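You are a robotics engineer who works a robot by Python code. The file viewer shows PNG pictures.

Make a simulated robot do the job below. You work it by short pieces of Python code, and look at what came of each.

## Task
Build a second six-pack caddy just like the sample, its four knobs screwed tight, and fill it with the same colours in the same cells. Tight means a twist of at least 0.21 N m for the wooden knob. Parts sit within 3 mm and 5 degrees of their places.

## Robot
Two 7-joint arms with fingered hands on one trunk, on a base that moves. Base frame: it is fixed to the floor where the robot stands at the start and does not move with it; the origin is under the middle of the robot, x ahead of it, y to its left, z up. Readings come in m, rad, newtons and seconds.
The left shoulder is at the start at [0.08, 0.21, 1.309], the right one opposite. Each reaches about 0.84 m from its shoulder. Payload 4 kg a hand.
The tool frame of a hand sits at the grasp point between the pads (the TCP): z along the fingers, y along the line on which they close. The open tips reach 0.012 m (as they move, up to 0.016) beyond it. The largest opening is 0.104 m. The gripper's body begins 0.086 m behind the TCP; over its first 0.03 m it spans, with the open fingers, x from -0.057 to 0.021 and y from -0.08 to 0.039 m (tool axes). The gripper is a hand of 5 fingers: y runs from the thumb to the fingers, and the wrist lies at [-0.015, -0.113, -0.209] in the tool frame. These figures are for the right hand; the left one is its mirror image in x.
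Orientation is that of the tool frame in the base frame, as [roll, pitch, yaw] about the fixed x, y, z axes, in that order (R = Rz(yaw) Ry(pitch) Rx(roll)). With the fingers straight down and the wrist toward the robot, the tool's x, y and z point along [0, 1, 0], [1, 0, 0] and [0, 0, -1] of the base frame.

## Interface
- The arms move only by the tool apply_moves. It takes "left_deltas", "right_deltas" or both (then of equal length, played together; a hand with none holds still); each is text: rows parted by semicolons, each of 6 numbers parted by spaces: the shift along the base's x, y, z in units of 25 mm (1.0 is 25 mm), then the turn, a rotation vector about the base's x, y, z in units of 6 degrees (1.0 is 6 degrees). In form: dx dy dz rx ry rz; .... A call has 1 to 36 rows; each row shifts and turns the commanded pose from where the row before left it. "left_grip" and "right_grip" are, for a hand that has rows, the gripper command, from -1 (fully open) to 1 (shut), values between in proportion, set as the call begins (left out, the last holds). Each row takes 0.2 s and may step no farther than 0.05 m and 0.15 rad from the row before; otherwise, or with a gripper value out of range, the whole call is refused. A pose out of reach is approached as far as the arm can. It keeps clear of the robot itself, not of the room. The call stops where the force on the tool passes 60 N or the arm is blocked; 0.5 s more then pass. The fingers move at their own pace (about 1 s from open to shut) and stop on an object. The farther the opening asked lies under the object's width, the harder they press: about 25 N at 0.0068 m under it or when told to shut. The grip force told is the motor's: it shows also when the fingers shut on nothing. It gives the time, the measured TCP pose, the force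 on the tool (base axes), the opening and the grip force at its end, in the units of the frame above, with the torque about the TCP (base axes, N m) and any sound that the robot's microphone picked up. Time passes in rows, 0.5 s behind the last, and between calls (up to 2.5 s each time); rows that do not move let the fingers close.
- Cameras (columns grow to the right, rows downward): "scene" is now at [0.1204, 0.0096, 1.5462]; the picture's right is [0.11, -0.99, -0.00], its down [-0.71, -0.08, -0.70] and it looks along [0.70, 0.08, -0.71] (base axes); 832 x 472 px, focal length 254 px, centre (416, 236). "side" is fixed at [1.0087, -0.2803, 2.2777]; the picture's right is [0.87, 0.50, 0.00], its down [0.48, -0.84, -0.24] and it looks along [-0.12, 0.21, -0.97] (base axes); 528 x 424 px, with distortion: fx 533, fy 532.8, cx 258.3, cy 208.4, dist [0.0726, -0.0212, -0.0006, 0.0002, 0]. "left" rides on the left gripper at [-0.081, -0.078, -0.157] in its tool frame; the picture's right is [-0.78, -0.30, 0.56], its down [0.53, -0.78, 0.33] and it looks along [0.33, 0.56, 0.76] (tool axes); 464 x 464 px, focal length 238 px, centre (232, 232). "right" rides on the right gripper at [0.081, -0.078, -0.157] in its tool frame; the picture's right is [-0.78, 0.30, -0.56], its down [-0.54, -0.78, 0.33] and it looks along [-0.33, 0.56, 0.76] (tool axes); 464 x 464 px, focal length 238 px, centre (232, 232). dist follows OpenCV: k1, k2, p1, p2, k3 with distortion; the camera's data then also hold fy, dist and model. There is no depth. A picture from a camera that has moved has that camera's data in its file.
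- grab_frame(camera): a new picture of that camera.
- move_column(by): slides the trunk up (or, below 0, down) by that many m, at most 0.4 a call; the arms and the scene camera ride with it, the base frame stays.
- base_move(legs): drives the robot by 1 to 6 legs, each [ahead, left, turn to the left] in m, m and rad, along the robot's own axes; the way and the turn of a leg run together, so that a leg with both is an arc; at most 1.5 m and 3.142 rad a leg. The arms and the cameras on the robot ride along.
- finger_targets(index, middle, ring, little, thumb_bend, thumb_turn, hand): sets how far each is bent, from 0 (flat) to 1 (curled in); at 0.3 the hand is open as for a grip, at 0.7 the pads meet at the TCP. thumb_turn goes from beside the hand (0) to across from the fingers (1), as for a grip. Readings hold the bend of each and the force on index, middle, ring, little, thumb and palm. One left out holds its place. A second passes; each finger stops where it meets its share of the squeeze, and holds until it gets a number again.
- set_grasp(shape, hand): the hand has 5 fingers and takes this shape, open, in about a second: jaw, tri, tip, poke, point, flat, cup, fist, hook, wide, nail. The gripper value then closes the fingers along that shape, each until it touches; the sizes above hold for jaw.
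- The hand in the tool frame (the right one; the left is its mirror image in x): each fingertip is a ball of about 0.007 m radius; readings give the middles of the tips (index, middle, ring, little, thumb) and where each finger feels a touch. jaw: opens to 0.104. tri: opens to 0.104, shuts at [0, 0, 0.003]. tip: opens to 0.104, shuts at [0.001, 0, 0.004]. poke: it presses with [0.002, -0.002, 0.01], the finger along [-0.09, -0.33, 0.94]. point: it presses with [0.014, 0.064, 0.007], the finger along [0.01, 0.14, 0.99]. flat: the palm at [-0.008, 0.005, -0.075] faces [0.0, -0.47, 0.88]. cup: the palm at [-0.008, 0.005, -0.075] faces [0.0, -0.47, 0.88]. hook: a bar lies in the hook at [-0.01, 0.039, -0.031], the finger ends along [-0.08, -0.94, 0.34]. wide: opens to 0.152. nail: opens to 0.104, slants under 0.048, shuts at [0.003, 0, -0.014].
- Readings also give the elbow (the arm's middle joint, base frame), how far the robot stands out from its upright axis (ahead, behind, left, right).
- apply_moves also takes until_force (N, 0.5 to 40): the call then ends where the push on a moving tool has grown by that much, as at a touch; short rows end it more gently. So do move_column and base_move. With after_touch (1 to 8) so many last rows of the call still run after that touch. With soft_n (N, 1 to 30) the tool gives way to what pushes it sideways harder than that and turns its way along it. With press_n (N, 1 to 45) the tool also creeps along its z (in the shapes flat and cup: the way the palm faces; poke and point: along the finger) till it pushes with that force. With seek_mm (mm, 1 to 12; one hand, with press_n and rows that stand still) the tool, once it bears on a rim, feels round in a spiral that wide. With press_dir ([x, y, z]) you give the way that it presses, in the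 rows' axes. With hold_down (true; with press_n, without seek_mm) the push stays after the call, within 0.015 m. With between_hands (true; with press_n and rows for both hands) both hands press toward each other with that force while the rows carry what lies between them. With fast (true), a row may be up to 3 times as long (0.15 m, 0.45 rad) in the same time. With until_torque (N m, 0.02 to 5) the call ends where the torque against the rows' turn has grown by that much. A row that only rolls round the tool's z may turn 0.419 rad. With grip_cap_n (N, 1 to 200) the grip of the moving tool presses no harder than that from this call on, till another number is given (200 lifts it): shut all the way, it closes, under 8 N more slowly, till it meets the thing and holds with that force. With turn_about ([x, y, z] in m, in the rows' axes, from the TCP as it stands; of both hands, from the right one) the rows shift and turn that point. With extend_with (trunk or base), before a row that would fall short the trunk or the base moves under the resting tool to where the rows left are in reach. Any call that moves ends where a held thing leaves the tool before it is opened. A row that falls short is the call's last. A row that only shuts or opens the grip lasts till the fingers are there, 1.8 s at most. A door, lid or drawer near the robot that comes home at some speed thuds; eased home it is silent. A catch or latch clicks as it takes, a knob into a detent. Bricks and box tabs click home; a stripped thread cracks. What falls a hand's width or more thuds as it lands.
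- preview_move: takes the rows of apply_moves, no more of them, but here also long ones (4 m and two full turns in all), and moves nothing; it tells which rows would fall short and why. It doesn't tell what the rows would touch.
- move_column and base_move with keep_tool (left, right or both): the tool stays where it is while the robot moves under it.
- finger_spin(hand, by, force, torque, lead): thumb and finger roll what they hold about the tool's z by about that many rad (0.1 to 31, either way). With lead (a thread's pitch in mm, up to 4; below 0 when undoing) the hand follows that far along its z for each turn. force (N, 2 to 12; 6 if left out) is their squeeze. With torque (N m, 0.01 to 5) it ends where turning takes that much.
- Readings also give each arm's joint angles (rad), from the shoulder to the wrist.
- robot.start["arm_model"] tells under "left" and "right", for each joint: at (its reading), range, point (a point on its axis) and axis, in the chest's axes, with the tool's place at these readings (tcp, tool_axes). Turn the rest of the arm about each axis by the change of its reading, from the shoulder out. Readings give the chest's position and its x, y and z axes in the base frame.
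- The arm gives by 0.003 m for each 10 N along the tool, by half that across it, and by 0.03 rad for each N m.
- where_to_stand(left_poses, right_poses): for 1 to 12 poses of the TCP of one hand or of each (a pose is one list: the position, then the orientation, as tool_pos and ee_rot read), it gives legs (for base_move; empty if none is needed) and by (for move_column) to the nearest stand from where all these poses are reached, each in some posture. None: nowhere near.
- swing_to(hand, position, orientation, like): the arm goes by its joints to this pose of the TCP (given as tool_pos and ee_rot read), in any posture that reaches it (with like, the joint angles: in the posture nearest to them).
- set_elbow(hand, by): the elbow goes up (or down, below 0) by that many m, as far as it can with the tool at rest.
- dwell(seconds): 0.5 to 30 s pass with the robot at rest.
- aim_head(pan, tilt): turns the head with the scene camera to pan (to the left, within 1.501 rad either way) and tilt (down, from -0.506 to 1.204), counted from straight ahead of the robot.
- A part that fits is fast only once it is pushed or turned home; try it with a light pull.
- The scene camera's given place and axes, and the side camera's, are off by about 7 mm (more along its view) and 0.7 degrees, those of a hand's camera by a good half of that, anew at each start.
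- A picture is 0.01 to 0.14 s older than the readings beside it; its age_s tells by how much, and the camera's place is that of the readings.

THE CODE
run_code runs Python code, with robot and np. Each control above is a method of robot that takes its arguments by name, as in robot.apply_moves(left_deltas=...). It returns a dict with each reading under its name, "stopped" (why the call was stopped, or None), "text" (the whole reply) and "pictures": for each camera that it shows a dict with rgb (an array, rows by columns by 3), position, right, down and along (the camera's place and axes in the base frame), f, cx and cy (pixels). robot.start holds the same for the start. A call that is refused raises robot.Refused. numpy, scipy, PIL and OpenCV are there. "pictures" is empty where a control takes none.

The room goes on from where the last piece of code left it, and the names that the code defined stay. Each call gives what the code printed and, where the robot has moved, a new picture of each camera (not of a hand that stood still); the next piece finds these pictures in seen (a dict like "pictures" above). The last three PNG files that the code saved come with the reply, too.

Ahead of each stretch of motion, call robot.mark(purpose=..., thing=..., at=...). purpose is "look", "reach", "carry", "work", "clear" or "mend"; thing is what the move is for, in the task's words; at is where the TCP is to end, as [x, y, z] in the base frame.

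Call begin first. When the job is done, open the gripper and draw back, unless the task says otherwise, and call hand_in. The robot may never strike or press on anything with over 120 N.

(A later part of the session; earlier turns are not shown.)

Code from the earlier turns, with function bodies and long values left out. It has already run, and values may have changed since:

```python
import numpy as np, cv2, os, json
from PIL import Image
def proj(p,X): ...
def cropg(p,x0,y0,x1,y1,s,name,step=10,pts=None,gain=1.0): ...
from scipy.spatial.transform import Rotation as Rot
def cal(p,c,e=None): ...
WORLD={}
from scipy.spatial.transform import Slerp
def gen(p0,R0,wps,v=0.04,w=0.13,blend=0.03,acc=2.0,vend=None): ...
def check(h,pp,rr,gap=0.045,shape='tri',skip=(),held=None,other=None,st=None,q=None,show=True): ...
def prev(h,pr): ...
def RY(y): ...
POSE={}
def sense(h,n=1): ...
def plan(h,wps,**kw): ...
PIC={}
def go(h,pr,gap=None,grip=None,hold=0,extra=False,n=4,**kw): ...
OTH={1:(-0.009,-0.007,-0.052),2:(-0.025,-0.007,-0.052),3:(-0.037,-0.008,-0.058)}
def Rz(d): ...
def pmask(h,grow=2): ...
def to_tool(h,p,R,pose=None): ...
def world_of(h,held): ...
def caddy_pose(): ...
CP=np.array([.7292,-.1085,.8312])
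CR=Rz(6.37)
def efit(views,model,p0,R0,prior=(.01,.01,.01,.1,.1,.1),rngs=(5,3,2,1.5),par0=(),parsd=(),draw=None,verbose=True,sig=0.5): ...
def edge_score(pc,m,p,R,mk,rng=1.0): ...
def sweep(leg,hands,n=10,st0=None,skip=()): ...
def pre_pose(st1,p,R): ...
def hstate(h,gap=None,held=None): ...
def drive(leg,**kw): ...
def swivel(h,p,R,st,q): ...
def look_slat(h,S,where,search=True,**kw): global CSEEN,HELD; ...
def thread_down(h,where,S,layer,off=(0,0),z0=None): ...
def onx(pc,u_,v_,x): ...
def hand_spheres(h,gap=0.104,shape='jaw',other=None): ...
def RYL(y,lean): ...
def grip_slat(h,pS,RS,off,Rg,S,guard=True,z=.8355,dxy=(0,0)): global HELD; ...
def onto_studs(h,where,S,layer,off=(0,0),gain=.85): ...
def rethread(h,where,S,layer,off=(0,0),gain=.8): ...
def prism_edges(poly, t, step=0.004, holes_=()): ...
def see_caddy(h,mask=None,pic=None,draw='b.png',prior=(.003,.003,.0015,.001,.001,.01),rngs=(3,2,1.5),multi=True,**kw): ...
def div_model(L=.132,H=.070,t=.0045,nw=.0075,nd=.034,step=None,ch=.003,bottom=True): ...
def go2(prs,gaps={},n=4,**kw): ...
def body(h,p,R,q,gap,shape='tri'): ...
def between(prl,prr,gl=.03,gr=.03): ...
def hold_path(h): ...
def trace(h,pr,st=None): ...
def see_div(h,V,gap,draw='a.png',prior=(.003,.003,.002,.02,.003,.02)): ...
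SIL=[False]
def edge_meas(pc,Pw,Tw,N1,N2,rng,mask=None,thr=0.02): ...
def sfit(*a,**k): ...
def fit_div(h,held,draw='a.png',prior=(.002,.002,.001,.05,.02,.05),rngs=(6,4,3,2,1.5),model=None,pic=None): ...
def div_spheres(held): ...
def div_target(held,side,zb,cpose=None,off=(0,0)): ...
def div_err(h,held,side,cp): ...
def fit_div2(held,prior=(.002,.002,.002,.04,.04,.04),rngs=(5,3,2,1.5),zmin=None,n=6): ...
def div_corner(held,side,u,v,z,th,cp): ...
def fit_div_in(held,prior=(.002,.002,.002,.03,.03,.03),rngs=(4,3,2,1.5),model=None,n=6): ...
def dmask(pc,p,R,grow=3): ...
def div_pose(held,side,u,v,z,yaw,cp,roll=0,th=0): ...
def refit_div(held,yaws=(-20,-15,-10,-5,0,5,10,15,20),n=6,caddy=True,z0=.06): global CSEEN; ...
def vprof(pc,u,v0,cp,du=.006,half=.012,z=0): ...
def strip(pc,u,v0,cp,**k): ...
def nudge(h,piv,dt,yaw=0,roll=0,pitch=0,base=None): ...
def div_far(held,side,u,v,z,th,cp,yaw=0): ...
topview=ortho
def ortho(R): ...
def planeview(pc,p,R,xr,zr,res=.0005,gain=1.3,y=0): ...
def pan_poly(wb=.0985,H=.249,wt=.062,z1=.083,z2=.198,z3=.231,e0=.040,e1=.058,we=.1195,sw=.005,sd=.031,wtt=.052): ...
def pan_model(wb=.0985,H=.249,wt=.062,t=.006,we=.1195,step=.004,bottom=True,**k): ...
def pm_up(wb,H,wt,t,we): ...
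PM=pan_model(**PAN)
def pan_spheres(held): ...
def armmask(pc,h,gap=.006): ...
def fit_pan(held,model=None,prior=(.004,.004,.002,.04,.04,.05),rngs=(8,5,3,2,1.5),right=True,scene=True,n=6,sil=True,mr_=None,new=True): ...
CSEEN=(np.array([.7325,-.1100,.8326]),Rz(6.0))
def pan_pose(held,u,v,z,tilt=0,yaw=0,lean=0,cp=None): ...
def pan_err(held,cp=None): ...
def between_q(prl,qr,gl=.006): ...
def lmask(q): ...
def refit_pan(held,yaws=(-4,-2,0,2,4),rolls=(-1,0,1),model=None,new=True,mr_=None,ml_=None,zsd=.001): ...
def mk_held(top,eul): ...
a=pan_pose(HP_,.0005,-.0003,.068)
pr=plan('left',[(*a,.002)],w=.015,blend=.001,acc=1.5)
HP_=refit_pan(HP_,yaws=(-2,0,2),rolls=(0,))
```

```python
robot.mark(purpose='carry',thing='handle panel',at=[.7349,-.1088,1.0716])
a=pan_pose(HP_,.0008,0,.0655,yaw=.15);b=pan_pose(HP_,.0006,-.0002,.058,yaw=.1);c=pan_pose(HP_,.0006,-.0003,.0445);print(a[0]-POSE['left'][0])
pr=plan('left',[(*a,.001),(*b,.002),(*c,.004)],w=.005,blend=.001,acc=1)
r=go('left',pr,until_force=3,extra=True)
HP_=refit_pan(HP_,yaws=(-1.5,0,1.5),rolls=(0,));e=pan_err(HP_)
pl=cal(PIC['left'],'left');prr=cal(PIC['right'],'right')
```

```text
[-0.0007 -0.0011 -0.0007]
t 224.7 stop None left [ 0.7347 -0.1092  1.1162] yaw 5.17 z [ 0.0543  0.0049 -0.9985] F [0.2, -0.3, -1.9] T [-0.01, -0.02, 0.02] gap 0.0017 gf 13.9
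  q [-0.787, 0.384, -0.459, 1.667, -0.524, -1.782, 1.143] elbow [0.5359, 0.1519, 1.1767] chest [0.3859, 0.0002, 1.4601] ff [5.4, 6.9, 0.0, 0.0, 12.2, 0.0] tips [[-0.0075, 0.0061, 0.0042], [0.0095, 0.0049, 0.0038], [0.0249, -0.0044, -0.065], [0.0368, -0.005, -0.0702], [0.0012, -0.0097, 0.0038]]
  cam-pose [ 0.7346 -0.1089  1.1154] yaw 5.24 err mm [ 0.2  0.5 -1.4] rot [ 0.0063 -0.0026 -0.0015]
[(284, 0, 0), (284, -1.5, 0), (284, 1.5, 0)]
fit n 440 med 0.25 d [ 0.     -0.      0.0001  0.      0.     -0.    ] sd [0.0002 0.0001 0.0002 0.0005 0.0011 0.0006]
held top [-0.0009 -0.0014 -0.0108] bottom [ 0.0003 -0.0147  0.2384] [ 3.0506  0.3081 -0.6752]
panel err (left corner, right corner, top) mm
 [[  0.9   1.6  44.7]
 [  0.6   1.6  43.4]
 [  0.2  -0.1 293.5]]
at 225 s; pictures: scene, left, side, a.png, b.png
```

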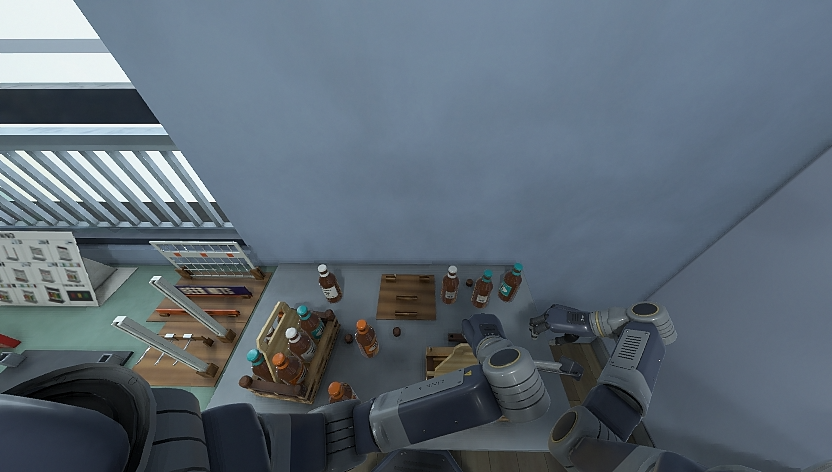

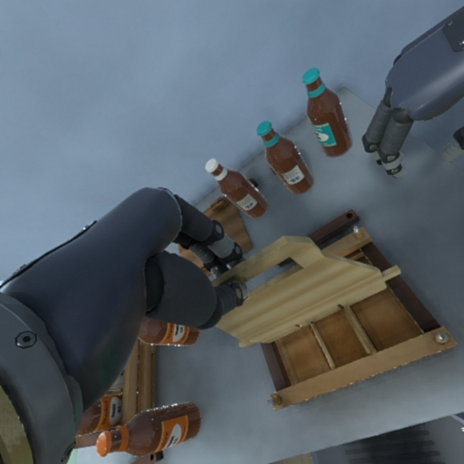

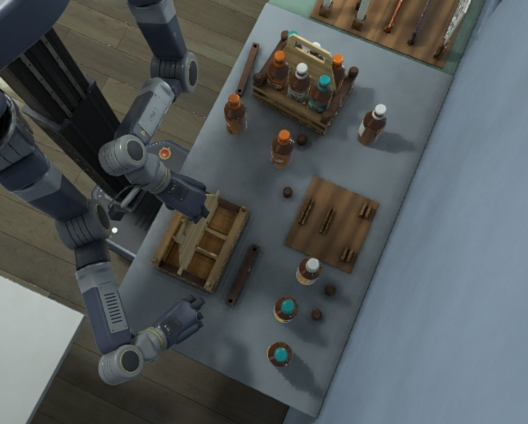

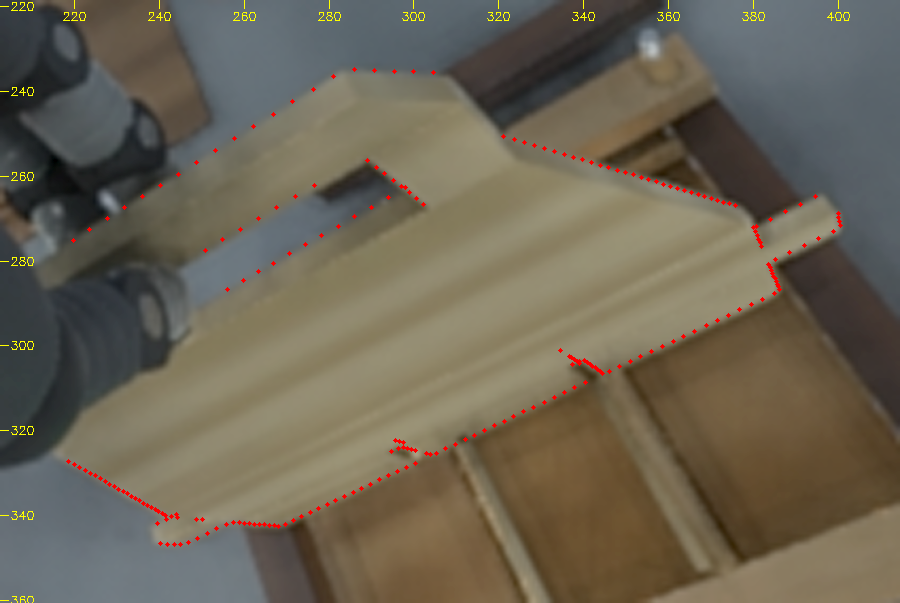

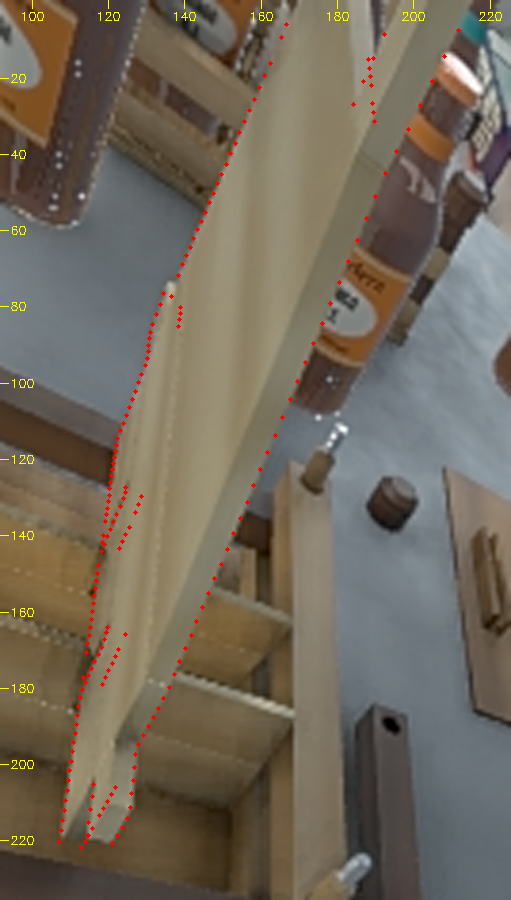

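```python
cpv=(CSEEN[0],CSEEN[1]@Rz(-90))   # x of this frame = -v (to the right), y = +u
def tv(pc,z,xr,yr=(-.06,.02)):
    im=topview(pc,cpv,z,xr,yr,res=.0002)
    for x in(-.1,.1,-.034,.034):
        X_=int((x-xr[0])/.0002)
        if 0<=X_<im.shape[1]: im[::6,X_]=(255,0,0)
    return im
Image.fromarray(np.vstack([np.hstack([tv(pc,.039,(-.125,-.08)),tv(pc,.064,(-.052,-.016)),tv(pc,.064,(.016,.052)),tv(pc,.039,(.08,.125))]) for pc in(pl,prr)])).save('c.png')
Image.fromarray(planeview(pl,*world_of('left',HP_),(-.125,.125),(-.03,.09),res=.00025,y=-.003)).save('a.png')
print(CR.T@(pl['position']-CP),CR.T@(prr['position']-CP))
```

```text
[-0.0844 -0.079   0.4351] [-0.0454 -0.2623  0.3115]
at 225 s; pictures: c.png, a.png
```

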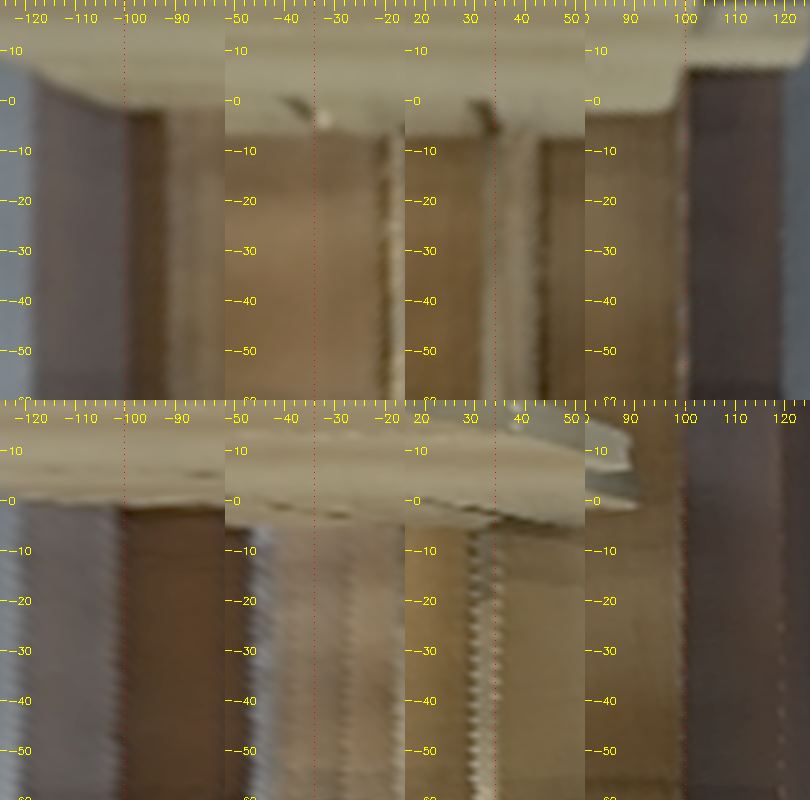

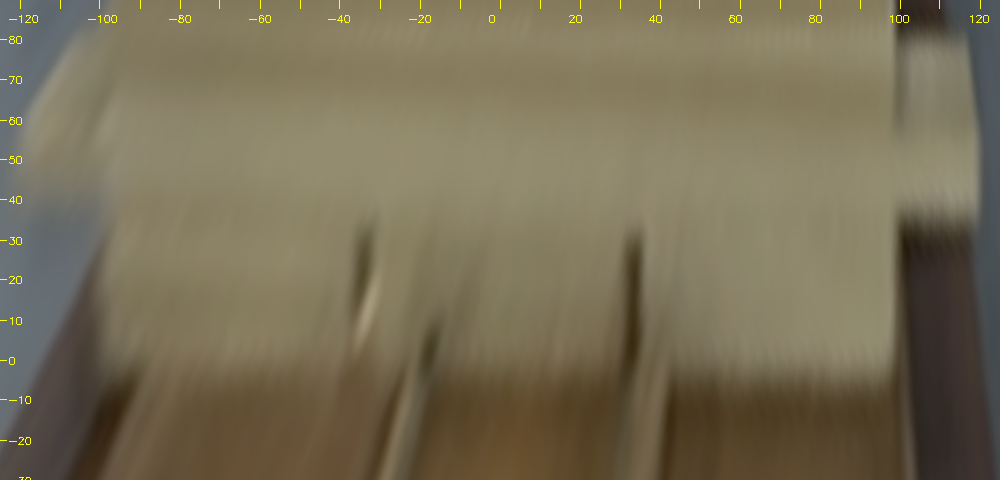

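```python
pp_,Rp_=world_of('left',HP_)
def panmask(pc,p,R,grow=2):
    m=np.zeros(pc['rgb'].shape[:2],np.uint8);poly=np.array(pan_poly(wb=.0983,H=.2495,wt=.0635,we=.1197,sd=0))
    for y in(-.003,0,.003):
        P_=np.stack([poly[:,0],np.full(len(poly),y),poly[:,1]],1)@R.T+p;P_=P_[((P_-pc['position'])@pc['along'])>.02];cv2.fillPoly(m,[proj(pc,P_).astype(np.int32)],1)
    return cv2.dilate(m,np.ones((2*grow+1,)*2,np.uint8))>0
DVtop=prism_edges([(-.066,-.06),(.066,-.06),(.066,0),(-.066,0)],.004,.003);k_=(DVtop[0][:,2]>-.001)&(np.abs(DVtop[0][:,0])>.008);DVtop=[x[k_] for x in DVtop]
def div_lean(side,views,starts=(-16,-8,0,8,16),draw=None):
    res=[];piv=CSEEN[0]+CSEEN[1]@[0,side*.034,-.006];m=[DVtop[0]+[0,0,.0695]]+DVtop[1:]
    for a_ in starts:
        p,R,_=efit(views,m,piv,CSEEN[1]@Rot.from_euler('x',a_,degrees=True).as_matrix(),prior=(.0005,.0005,.0005,.1,.003,.008),rngs=(3,2,1.5),verbose=False)
        res.append((sum(edge_score(pc,m,p,R,mk) for pc,mk in views),p,R))
    res.sort(key=lambda x:-x[0]);s,p,R=res[0]
    if draw: efit(views,m,p,R,prior=(.0005,.0005,.0005,.01,.003,.008),rngs=(1.5,),verbose=False,draw=draw)
    t=CSEEN[1].T@(p+R@[0,0,.0695]-CSEEN[0]);n=CSEEN[1].T@(p+R@[0,0,.036]-CSEEN[0]);print('divider',side,'scores',[round(x[0]) for x in res],'top',np.round(t*1e3,1),'notch bottom',np.round(n*1e3,1));return t,n
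views=[(pl,pmask('left',3)|panmask(pl,pp_,Rp_)),(prr,lmask(prr)|panmask(prr,pp_,Rp_))]
div_lean(-1,views);div_lean(1,views,draw=['a.png','b.png'])
def C(u,v,z): return CSEEN[0]+CSEEN[1]@np.array([u,v,z])
WORLD['pan']=('box',C(0,0,.15),np.radians(6),np.array([.004,.0985,.15]));WORLD['ears']=('box',C(0,0,.07),np.radians(6),np.array([.004,.12,.033]))
for yaw,tau,lean in((96,20,0),(96,20,15),(90,25,15),(96,25,25)):
    Rg=RYL(yaw,lean);Rg=Rot.from_rotvec(-np.radians(tau)*CSEEN[1][:,1]).as_matrix()@Rg
    p,R=POSE['right'];sl_=Slerp([0,1],Rot.from_matrix([R,Rg]))
    pr=plan('right',[(C(-.02,-.215,.16),sl_(.4).as_matrix()),(C(-.065,-.13,.135),sl_(.9).as_matrix()),(C(-.05,0,.10),Rg),(C(-.045,.018,.085),Rg),(C(-.045,.018,.057),Rg),(C(-.045,.034,.057),Rg)])
    print(yaw,tau,lean,Rg[:,2]);check('right',*pr,gap=.025,other=OTH,skip=('d2',));between(hold_path('left'),pr,.006,.025);prev('right',pr)
```

```text
divider -1 scores [79, 39, 32, 25, 19] top [  0.1 -33.4  65.3] notch bottom [  0.1 -33.6  31.8]
divider 1 scores [69, 55, 28, 27, 25] top [ 0.1 17.2 62.3] notch bottom [ 0.  25.2 29.7]
96 20 0 [ 0.3401  0.0358 -0.9397]
rows 12 ikerr 0.000 marg 0.07 q_end [ 0.31 -0.33 -0.22  1.51  0.71 -1.13 -2.19] [(0.006, 'sl4', 'f0', 12), (0.013, 'pan', 'palm', 11), (0.021, 'd1', 'th', 11), (0.022, 'ears', 'f1', 11)]
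between arms 0.046
every row is in reach
96 20 15 [ 0.3015  0.2919 -0.9077]
rows 12 ikerr 0.015 marg 0.02 q_end [ 0.38 -0.21 -0.13  1.32  0.95 -1.38 -2.43] [(0.006, 'sl4', 'f0', 12), (0.012, 'd1', 'th', 11), (0.014, 'pan', 'palm', 11), (0.023, 'ears', 'f3', 12)]
between arms 0.046
every row is in reach
90 25 15 [ 0.4035  0.3012 -0.864 ]
rows 12 ikerr 0.001 marg 0.02 q_end [ 0.4  -0.28 -0.08  1.33  1.05 -1.31 -2.54] [(0.005, 'sl4', 'th', 12), (0.011, 'd1', 'th', 11), (0.022, 'pan', 'f3', 11), (0.023, 'Pnr', 'th', 7)]
between arms 0.046
every row is in reach
96 25 25 [ 0.3367  0.4603 -0.8214]
rows 12 ikerr 0.038 marg 0.02 q_end [ 0.63 -0.14 -0.23  1.15  1.03 -1.55 -2.67] [(0.006, 'd1', 'th', 11), (0.006, 'sl4', 'f0', 12), (0.021, 'pan', 'f3', 11), (0.024, 'Pnr', 'th', 7)]
between arms 0.046
every row is in reach
at 225 s; pictures: scene, side, a.png, b.png
```

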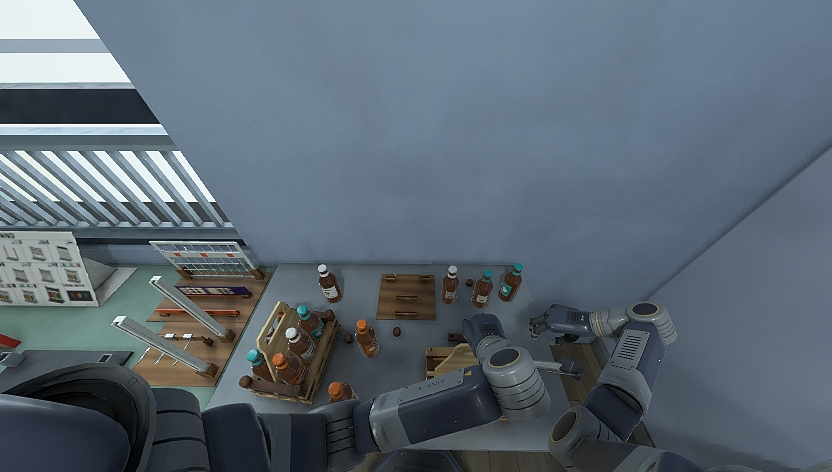

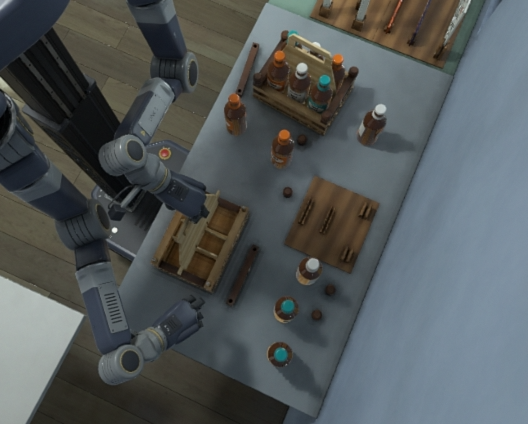

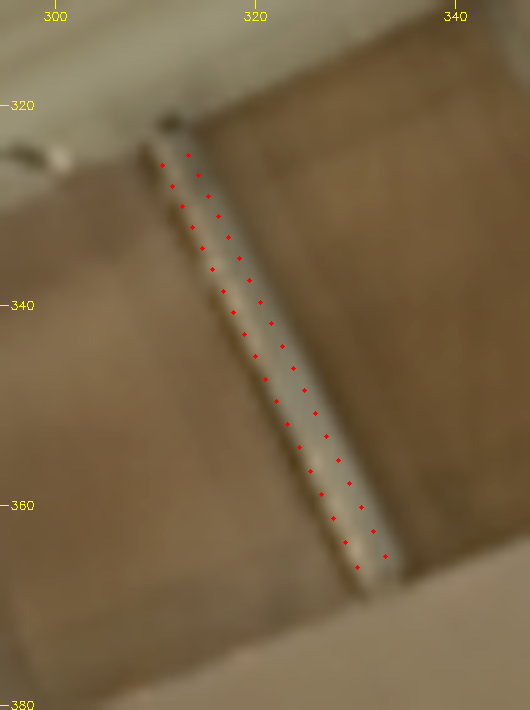

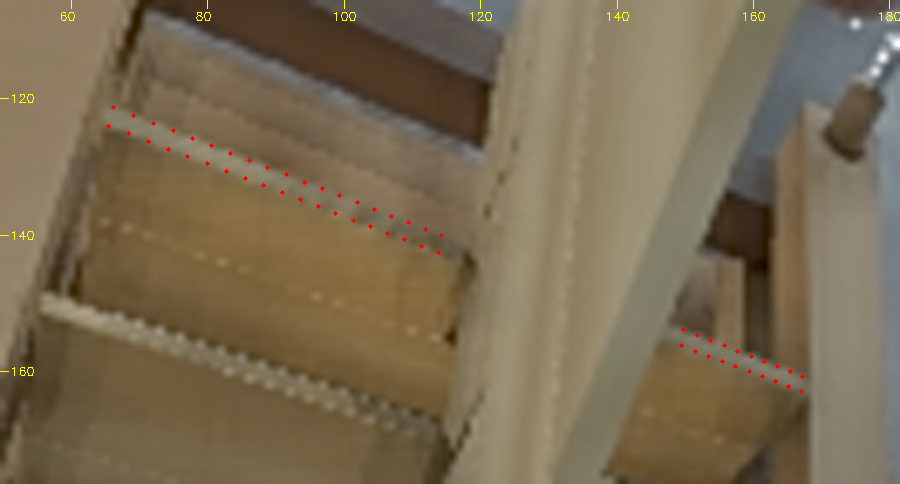

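```python
Rg=Rot.from_rotvec(-np.radians(20)*CSEEN[1][:,1]).as_matrix()@RY(96)
p,R=POSE['right'];sl_=Slerp([0,1],Rot.from_matrix([R,Rg]))
wps=[(C(.0,-.205,.145),sl_(.45).as_matrix()),(C(-.06,-.14,.125),sl_(.95).as_matrix()),(C(-.055,-.02,.11),Rg),(C(-.044,.018,.10),Rg,.02),(C(-.043,.018,.08),Rg,.015)]
pr=plan('right',wps,v=.03,w=.1,blend=.02)
check('right',*pr,gap=.026,other=OTH,skip=('d2',));between(hold_path('left'),pr,.006,.026);prev('right',pr);trace('right',pr)
prf=gen(pr[0][-1],Rg,[(C(-.043,.018,.058),Rg),(C(-.043,.034,.058),Rg)],v=.01)
allr=(np.vstack([pr[0],prf[0]]),Rot.from_quat(np.vstack([pr[1].as_quat(),prf[1].as_quat()])));check('right',*allr,gap=.026,other=OTH,skip=('d2',))
dn=plan('left',[pan_pose(HP_,.0006,0,0)],v=.02);N=len(allr[0]);dn2=(np.vstack([np.tile(dn[0][0],(N,1)),dn[0]]),Rot.from_quat(np.vstack([np.tile(dn[1][0].as_quat(),(N,1)),dn[1].as_quat()])));between(dn2,allr,.006,.006)
```

```text
rows 15 ikerr 0.000 marg 0.14 q_end [ 0.32 -0.33 -0.18  1.6   0.7  -1.22 -2.17] [(0.011, 'pan', 'palm', 15), (0.018, 'sl4', 'f0', 15), (0.02, 'ears', 'f1', 15), (0.023, 'Pnr', 'f0', 7)]
between arms 0.046
every row is in reach
0 [ 0.44  0.43  0.29  1.11  0.65 -1.82 -1.87] 0.0 [ 0.56 -0.25  1.18]
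2 [ 0.48  0.33  0.28  1.21  0.65 -1.85 -2.02] 0.0 [ 0.54 -0.24  1.17]
4 [ 0.52  0.17  0.28  1.37  0.65 -1.87 -2.25] 0.0 [ 0.49 -0.22  1.16]
6 [ 0.49 -0.05  0.25  1.55  0.69 -1.8  -2.39] 0.0 [ 0.44 -0.19  1.16]
8 [ 0.43 -0.22  0.16  1.66  0.73 -1.65 -2.37] 0.0 [ 0.39 -0.17  1.17]
10 [ 0.37 -0.32  0.02  1.71  0.73 -1.48 -2.27] 0.0 [ 0.36 -0.17  1.18]
12 [ 0.33 -0.35 -0.11  1.7   0.7  -1.33 -2.18] 0.0 [ 0.35 -0.17  1.19]
14 [ 0.32 -0.34 -0.18  1.62  0.7  -1.24 -2.16] 0.0 [ 0.35 -0.18  1.18]
15 [ 0.32 -0.33 -0.18  1.6   0.7  -1.22 -2.17] 0.0 [ 0.35 -0.18  1.18]
rows 22 ikerr 0.000 marg 0.14 q_end [ 0.31 -0.32 -0.22  1.51  0.71 -1.13 -2.18] [(0.008, 'sl4', 'f0', 20), (0.011, 'pan', 'palm', 15), (0.02, 'ears', 'f1', 15), (0.022, 'd1', 'th', 18)]
between arms 0.037
at 225 s; pictures: scene, side
```

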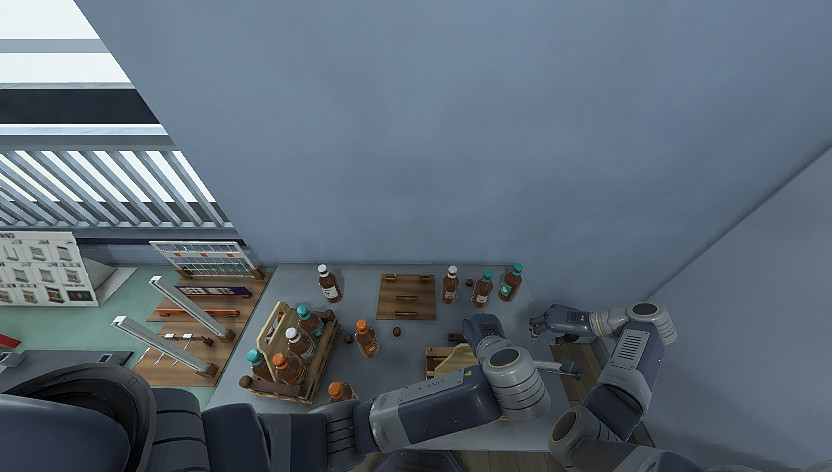

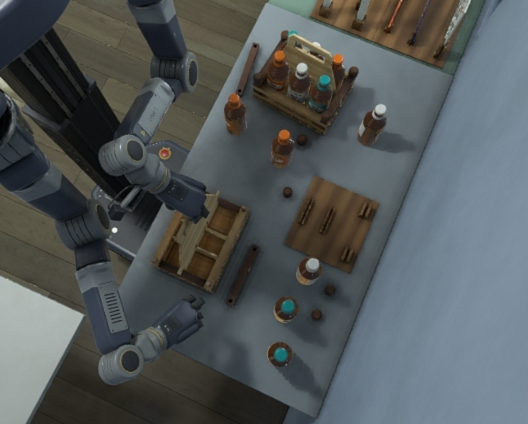

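```python
robot.mark(purpose='mend',thing='second divider',at=list(C(-.043,.034,.058)))
r=go('right',pr,gap=.026,extra=True)
print(CSEEN[1].T@(POSE['right'][0]-CSEEN[0]))
```

```text
t 228.1 stop None right [ 0.6874 -0.0954  0.9112] yaw 96.06 z [ 0.3388  0.0392 -0.9401] F [-0.4, -0.4, -0.6] T [-0.02, -0.02, -0.05] gap 0.0266 gf 0.2
  q [0.347, -0.337, -0.19, 1.599, 0.698, -1.229, -2.187] elbow [0.3491, -0.1737, 1.1828] chest [0.3851, 0.0006, 1.4614] ff [0.0, 0.1, 0.0, 0.1, 0.0, 0.0] tips [[0.0091, 0.021, 0.0042], [-0.009, 0.0204, 0.0041], [-0.0249, -0.0066, -0.0548], [-0.0367, -0.0075, -0.0615], [-0.0001, -0.0208, 0.0036]]
  cam-pose [ 0.6872 -0.0949  0.9119] yaw 95.87 err mm [-0.6  1.7 -0.7] rot [ 0.0038  0.0011 -0.0023]
[-0.0434  0.0197  0.0793]
at 228 s; pictures: scene, right, side
```

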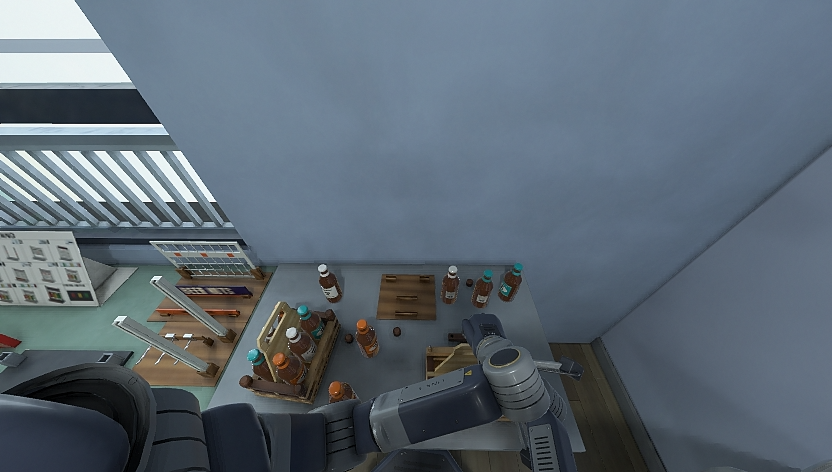

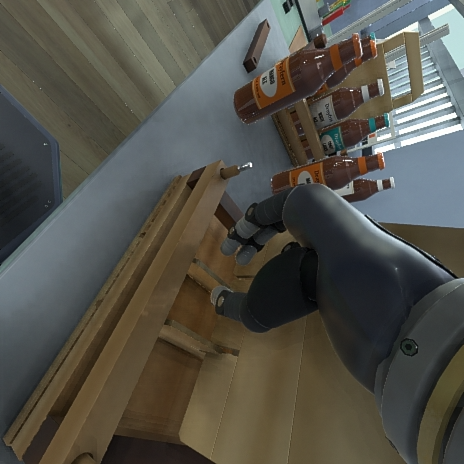

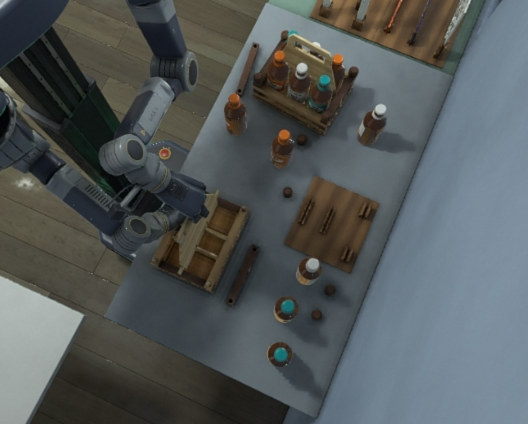

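```python
robot.mark(purpose='mend',thing='second divider',at=list(C(-.043,.035,.058)))
r=go('right',plan('right',[(C(-.043,.0195,.0575),Rg)],v=.008,acc=1.5),until_force=3)
if not r['stopped']:
    r=go('right',plan('right',[(C(-.043,.035,.058),Rg)],v=.004,acc=1.5),gap=.002,extra=True)
print(CSEEN[1].T@(POSE['right'][0]-CSEEN[0]))
PIC['left']=sense('left',6)
cropg(PIC['right'],140,220,300,440,4,'b.png',20,gain=1.6);cropg(PIC['left'],230,230,430,400,5,'a.png',20,gain=1.4)
```

```text
t 229.6 stop None right [ 0.6884 -0.0966  0.8899] yaw 95.88 z [ 0.3379  0.0298 -0.9407] F [-0.4, -1.3, -0.5] T [-0.03, -0.01, 0.01] gap 0.0266 gf 0.1
  cam-pose [ 0.6892 -0.0949  0.8909] yaw 96.01 err mm [1.5 0.2 0.8] rot [-0.0041  0.0025  0.0001]
t 231.2 stop None right [ 0.6852 -0.0811  0.8886] yaw 95.98 z [ 0.3442  0.0329 -0.9383] F [-0.4, 1.2, 0.3] T [0.04, 0.01, 0.02] gap 0.0 gf 25.2
  q [0.33, -0.333, -0.23, 1.517, 0.705, -1.122, -2.203] elbow [0.3528, -0.1744, 1.1842] chest [0.3854, 0.0008, 1.4613] ff [9.8, 10.3, 0.1, 0.1, 19.7, 0.0] tips [[0.0075, 0.004, 0.0048], [-0.0082, 0.0034, 0.0048], [-0.0251, -0.0063, -0.0571], [-0.0353, -0.0074, -0.0638], [-0.0002, -0.0093, 0.0029]]
  cam-pose [ 0.6855 -0.0792  0.8905] yaw 95.99 err mm [-0.5  0.4 -0.1] rot [-0.0043 -0.0062 -0.0002]
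[-0.0435  0.0355  0.0579]
at 231 s; pictures: scene, right, side, b.png, a.png
```

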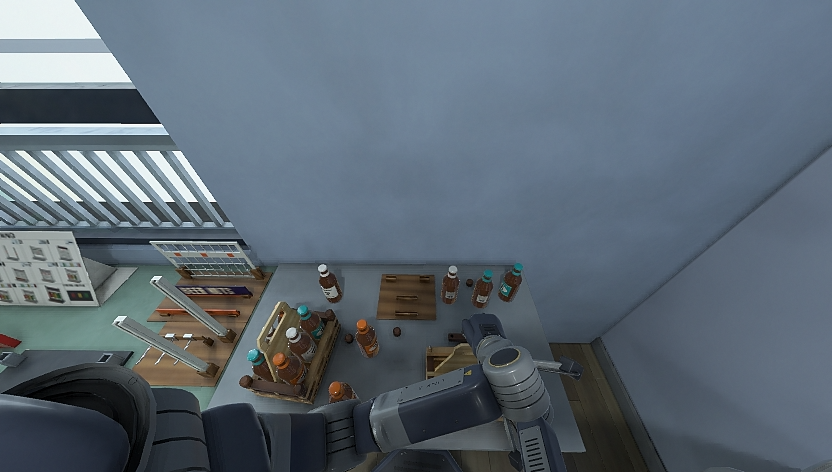

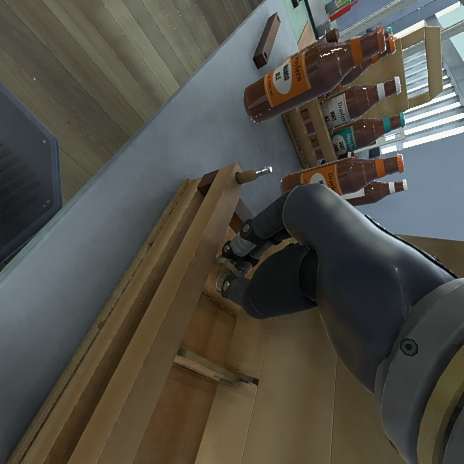

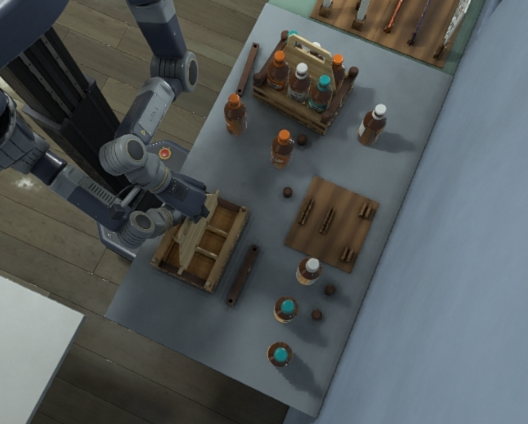

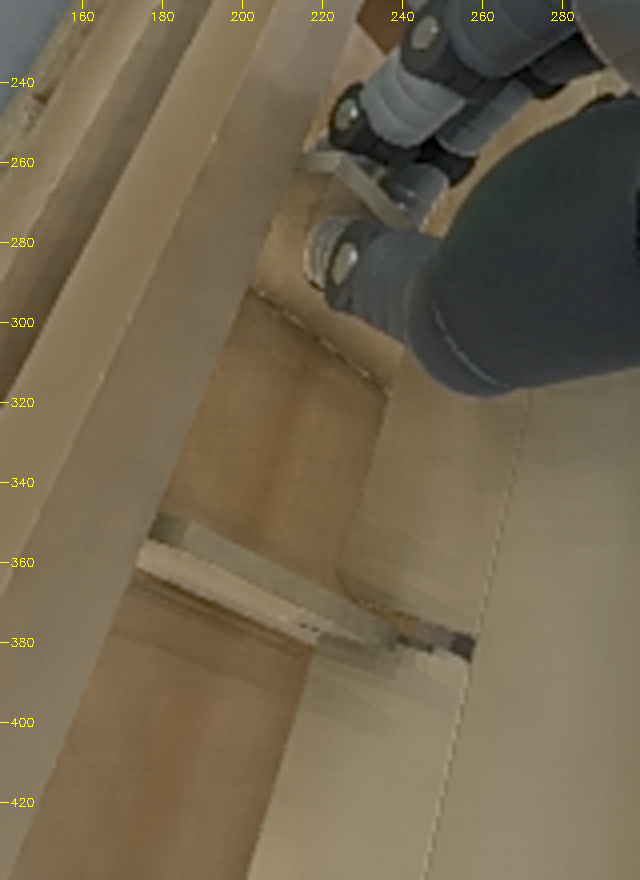

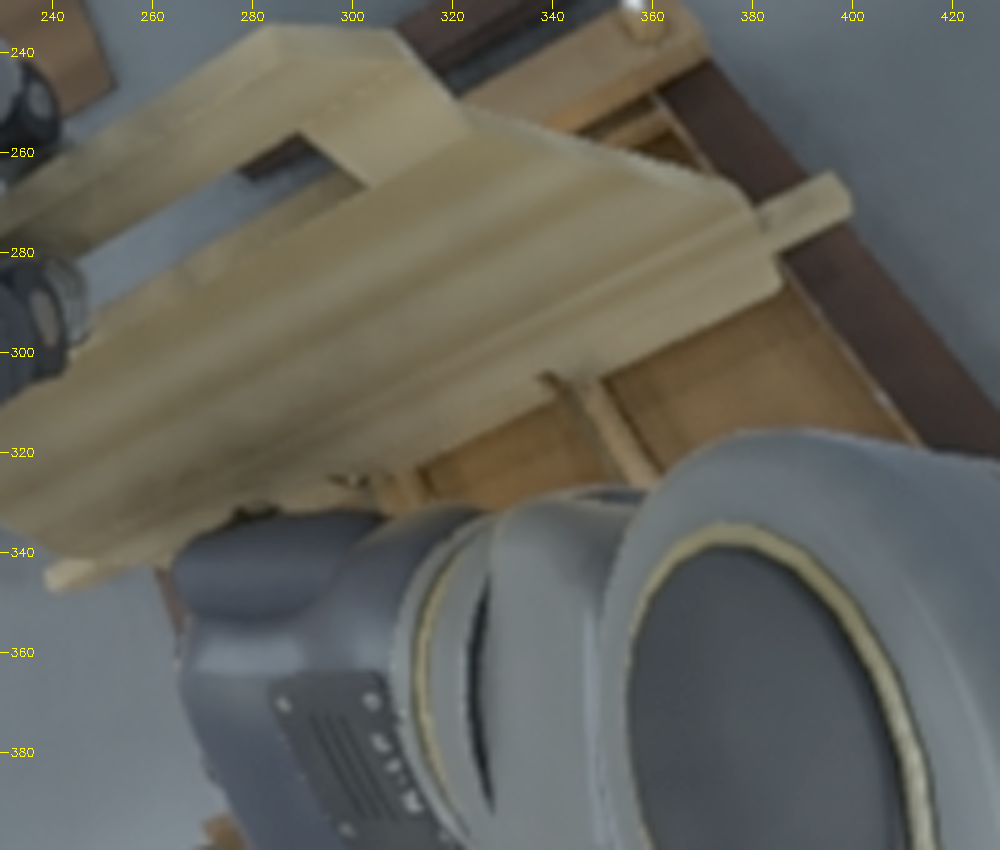

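```python
robot.mark(purpose='mend',thing='second divider',at=list(C(-.043,.0362,.058)))
p,R=POSE['right'];r=go('right',gen(p,R,[(p+CR@[0,.0007,0],R)],v=.001,acc=1),grip_cap_n=8,extra=True,n=6)
PIC['left']=sense('left',6);pl=cal(PIC['left'],'left');prr=cal(PIC['right'],'right')
print(CSEEN[1].T@(POSE['right'][0]-CSEEN[0]))
ml_=armmask(pl,'right',.004)
p0,R0=world_of('left',HP_);top=np.array([0,0,.235]);m=[PM[0]-top]+list(PM[1:])
p,R,_=sfit([(pl,pmask('left',3)|ml_)],m,p0+R0@top,R0,prior=(.001,.001,.0005,.01,.01,.01),rngs=(3,2,1.5),draw=['a.png']);HP_=to_tool('left',p-R@top,R);e=pan_err(HP_)
Image.fromarray(planeview(prr,C(-.0025,0,0),CSEEN[1]@Rz(-90),(-.05,.125),(0,.11),res=.0002,gain=1.6)).save('b.png')
Image.fromarray(np.hstack([tv(prr,.064,(-.052,-.016),(-.08,0)),tv(prr,.064,(.016,.052),(-.08,0)),tv(prr,.039,(.08,.125),(-.08,0))])).save('c.png')
print(CR.T@(prr['position']-CP))
```

```text
t 232.1 stop None right [ 0.6852 -0.081   0.8885] yaw 95.98 z [ 0.3451  0.033  -0.938 ] F [0.0, 0.2, -0.1] T [-0.02, 0.02, 0.02] gap 0.0 gf 9.2
  q [0.33, -0.333, -0.232, 1.515, 0.707, -1.121, -2.203] elbow [0.3528, -0.1744, 1.1842] chest [0.3851, 0.0008, 1.4614] ff [4.8, 5.6, 0.0, 0.0, 10.0, 0.1] tips [[0.0074, 0.0041, 0.0036], [-0.0082, 0.0034, 0.0048], [-0.0243, -0.0063, -0.0644], [-0.0358, -0.007, -0.0703], [0.0003, -0.0098, 0.0032]]
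  cam-pose [ 0.6856 -0.0793  0.8904] yaw 95.98 err mm [ 0.1 -0.7 -0. ] rot [ 0.0002 -0.0013 -0.0002]
[-0.0434  0.0355  0.0578]
fit n 188 med 0.22 d [ 0.0004 -0.0003  0.0004 -0.0033  0.0013  0.0096] sd [0.0002 0.0002 0.0004 0.0011 0.0011 0.0014]
panel err (left corner, right corner, top) mm
 [[ -0.9   1.7  46.4]
 [  0.6   1.7  45.1]
 [ -0.3  -0.  295.3]]
[-0.175  -0.0452  0.1787]
at 232 s; pictures: scene, side, a.png, b.png, c.png
```

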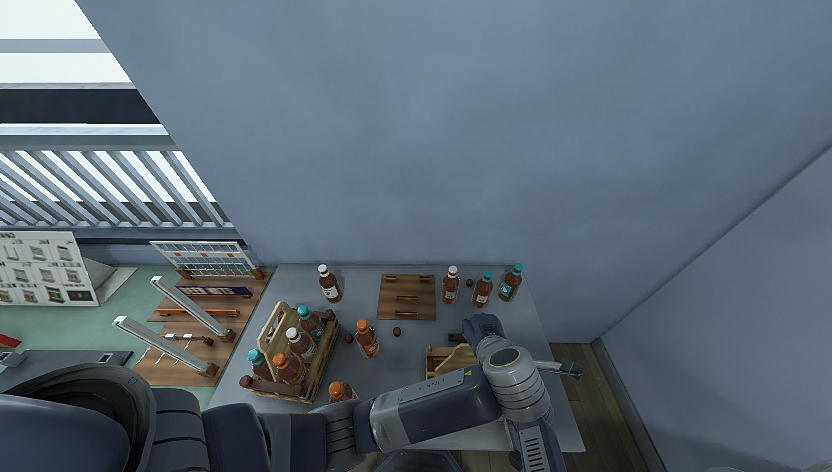

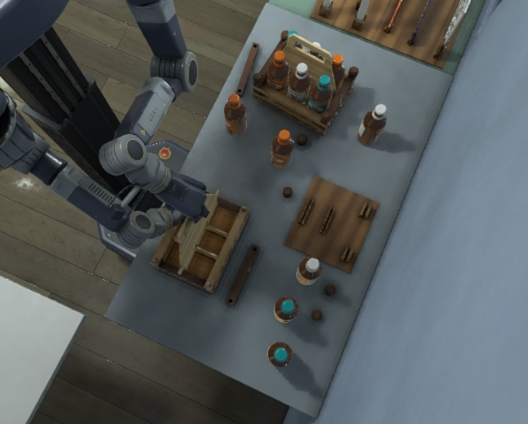

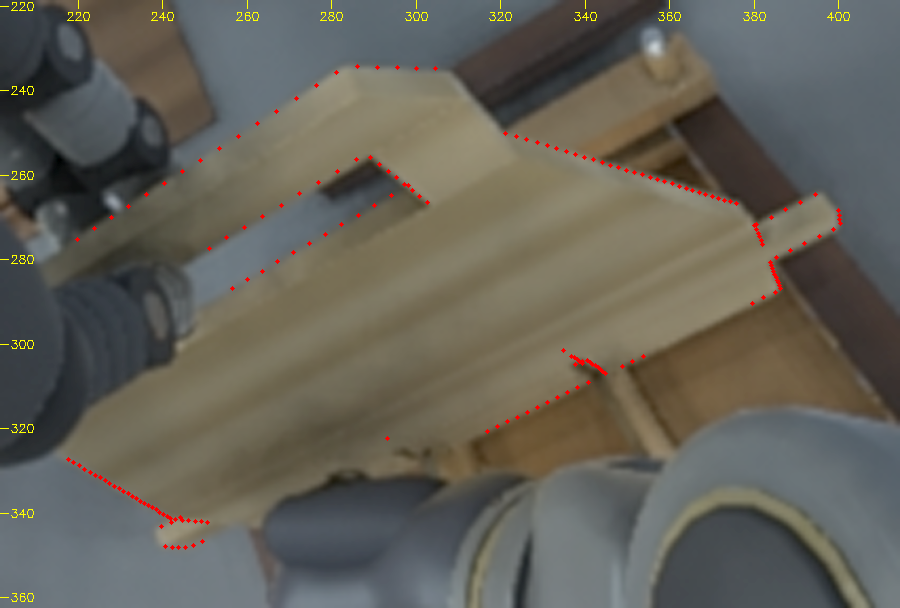

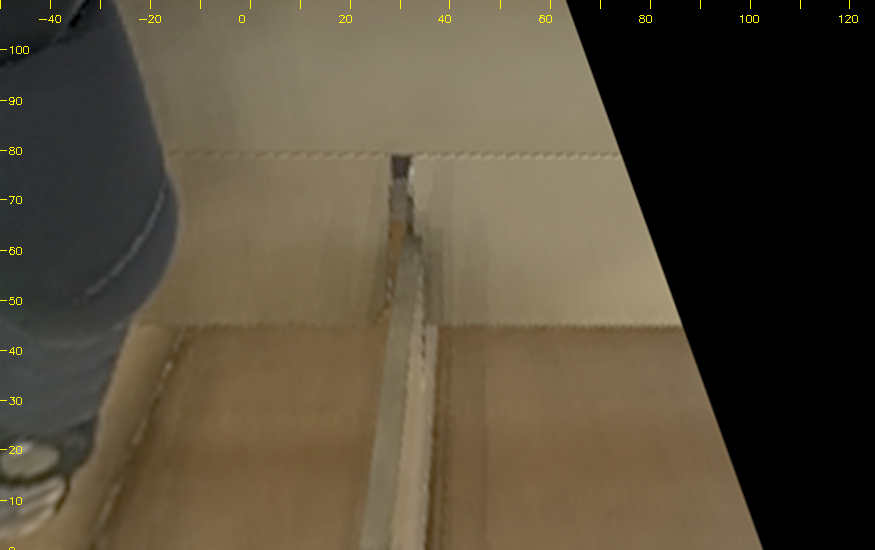

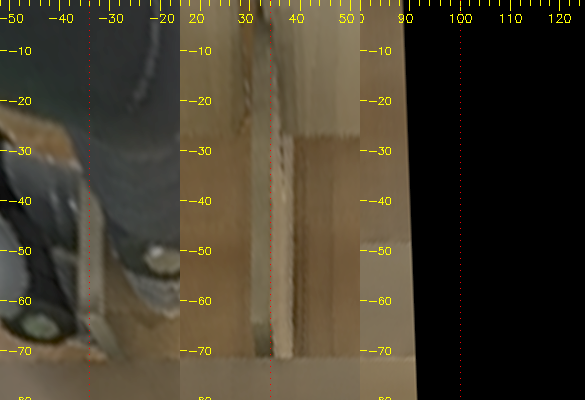

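```python
robot.mark(purpose='carry',thing='handle panel',at=[.7349,-.1088,1.0716])
p0,R0=world_of('left',HP_);piv=p0
a=nudge('left',piv,[0,-.0022,-.003],roll=-.38);b=(a[0]-[0,0,.010],a[1]);c=(a[0]-[0,0,.019],a[1]);print(a[0]-POSE['left'][0])
pr=plan('left',[(*a,.001),(*b,.002),(*c,.002)],w=.003,blend=.001,acc=1)
r=go('left',pr,until_force=2.5,extra=True,n=6)
def look_pan():
    global HP_
    PIC['right']=sense('right',6);pl=cal(PIC['left'],'left');prr=cal(PIC['right'],'right');ml_=armmask(pl,'right',.004)
    p0,R0=world_of('left',HP_);top=np.array([0,0,.235]);m=[x[PM[0][:,2]>.038] for x in PM];m[0]=m[0]-top
    p,R,_=sfit([(pl,pmask('left',3)|ml_)],m,p0+R0@top,R0,prior=(.001,.001,.001,.01,.015,.01),rngs=(4,3,2,1.5),draw=['a.png']);HP_=to_tool('left',p-R@top,R);e=pan_err(HP_)
    Image.fromarray(planeview(prr,C(-.0025,0,0),CSEEN[1]@Rz(-90),(-.05,.1),(-.01,.09),res=.0002,gain=1.6)).save('b.png');return e
e=look_pan()
```

```text
[ 0.0001 -0.0006 -0.003 ]
t 235.4 stop None left [ 0.7355 -0.1088  1.0958] yaw 5.20 z [ 0.0571 -0.0039 -0.9984] F [0.3, -1.0, -1.5] T [0.01, -0.01, 0.01] gap 0.002 gf 13.5
  q [-0.78, 0.347, -0.459, 1.63, -0.529, -1.714, 1.182] elbow [0.5294, 0.1577, 1.171] chest [0.3851, 0.0008, 1.4614] ff [5.4, 7.2, 0.0, 0.0, 12.3, 0.1] tips [[-0.0094, 0.0054, 0.0042], [0.0095, 0.0049, 0.0038], [0.0249, -0.0044, -0.065], [0.0368, -0.005, -0.0702], [0.0006, -0.0107, 0.0015]]
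  cam-pose [ 0.7343 -0.1078  1.0956] yaw 5.21 err mm [-0.1  1.3  0.8] rot [-0.0008  0.0007  0.0002]
fit n 130 med 0.17 d [ 0.0003 -0.0006  0.0004  0.0027 -0.0027 -0.0265] sd [0.0002 0.0003 0.0005 0.0018 0.0015 0.0018]
panel err (left corner, right corner, top) mm
 [[  1.6  -0.3  24.6]
 [ -2.1  -0.3  25.2]
 [ -0.9   0.5 274.4]]
at 235 s; pictures: scene, left, side, a.png, b.png
```

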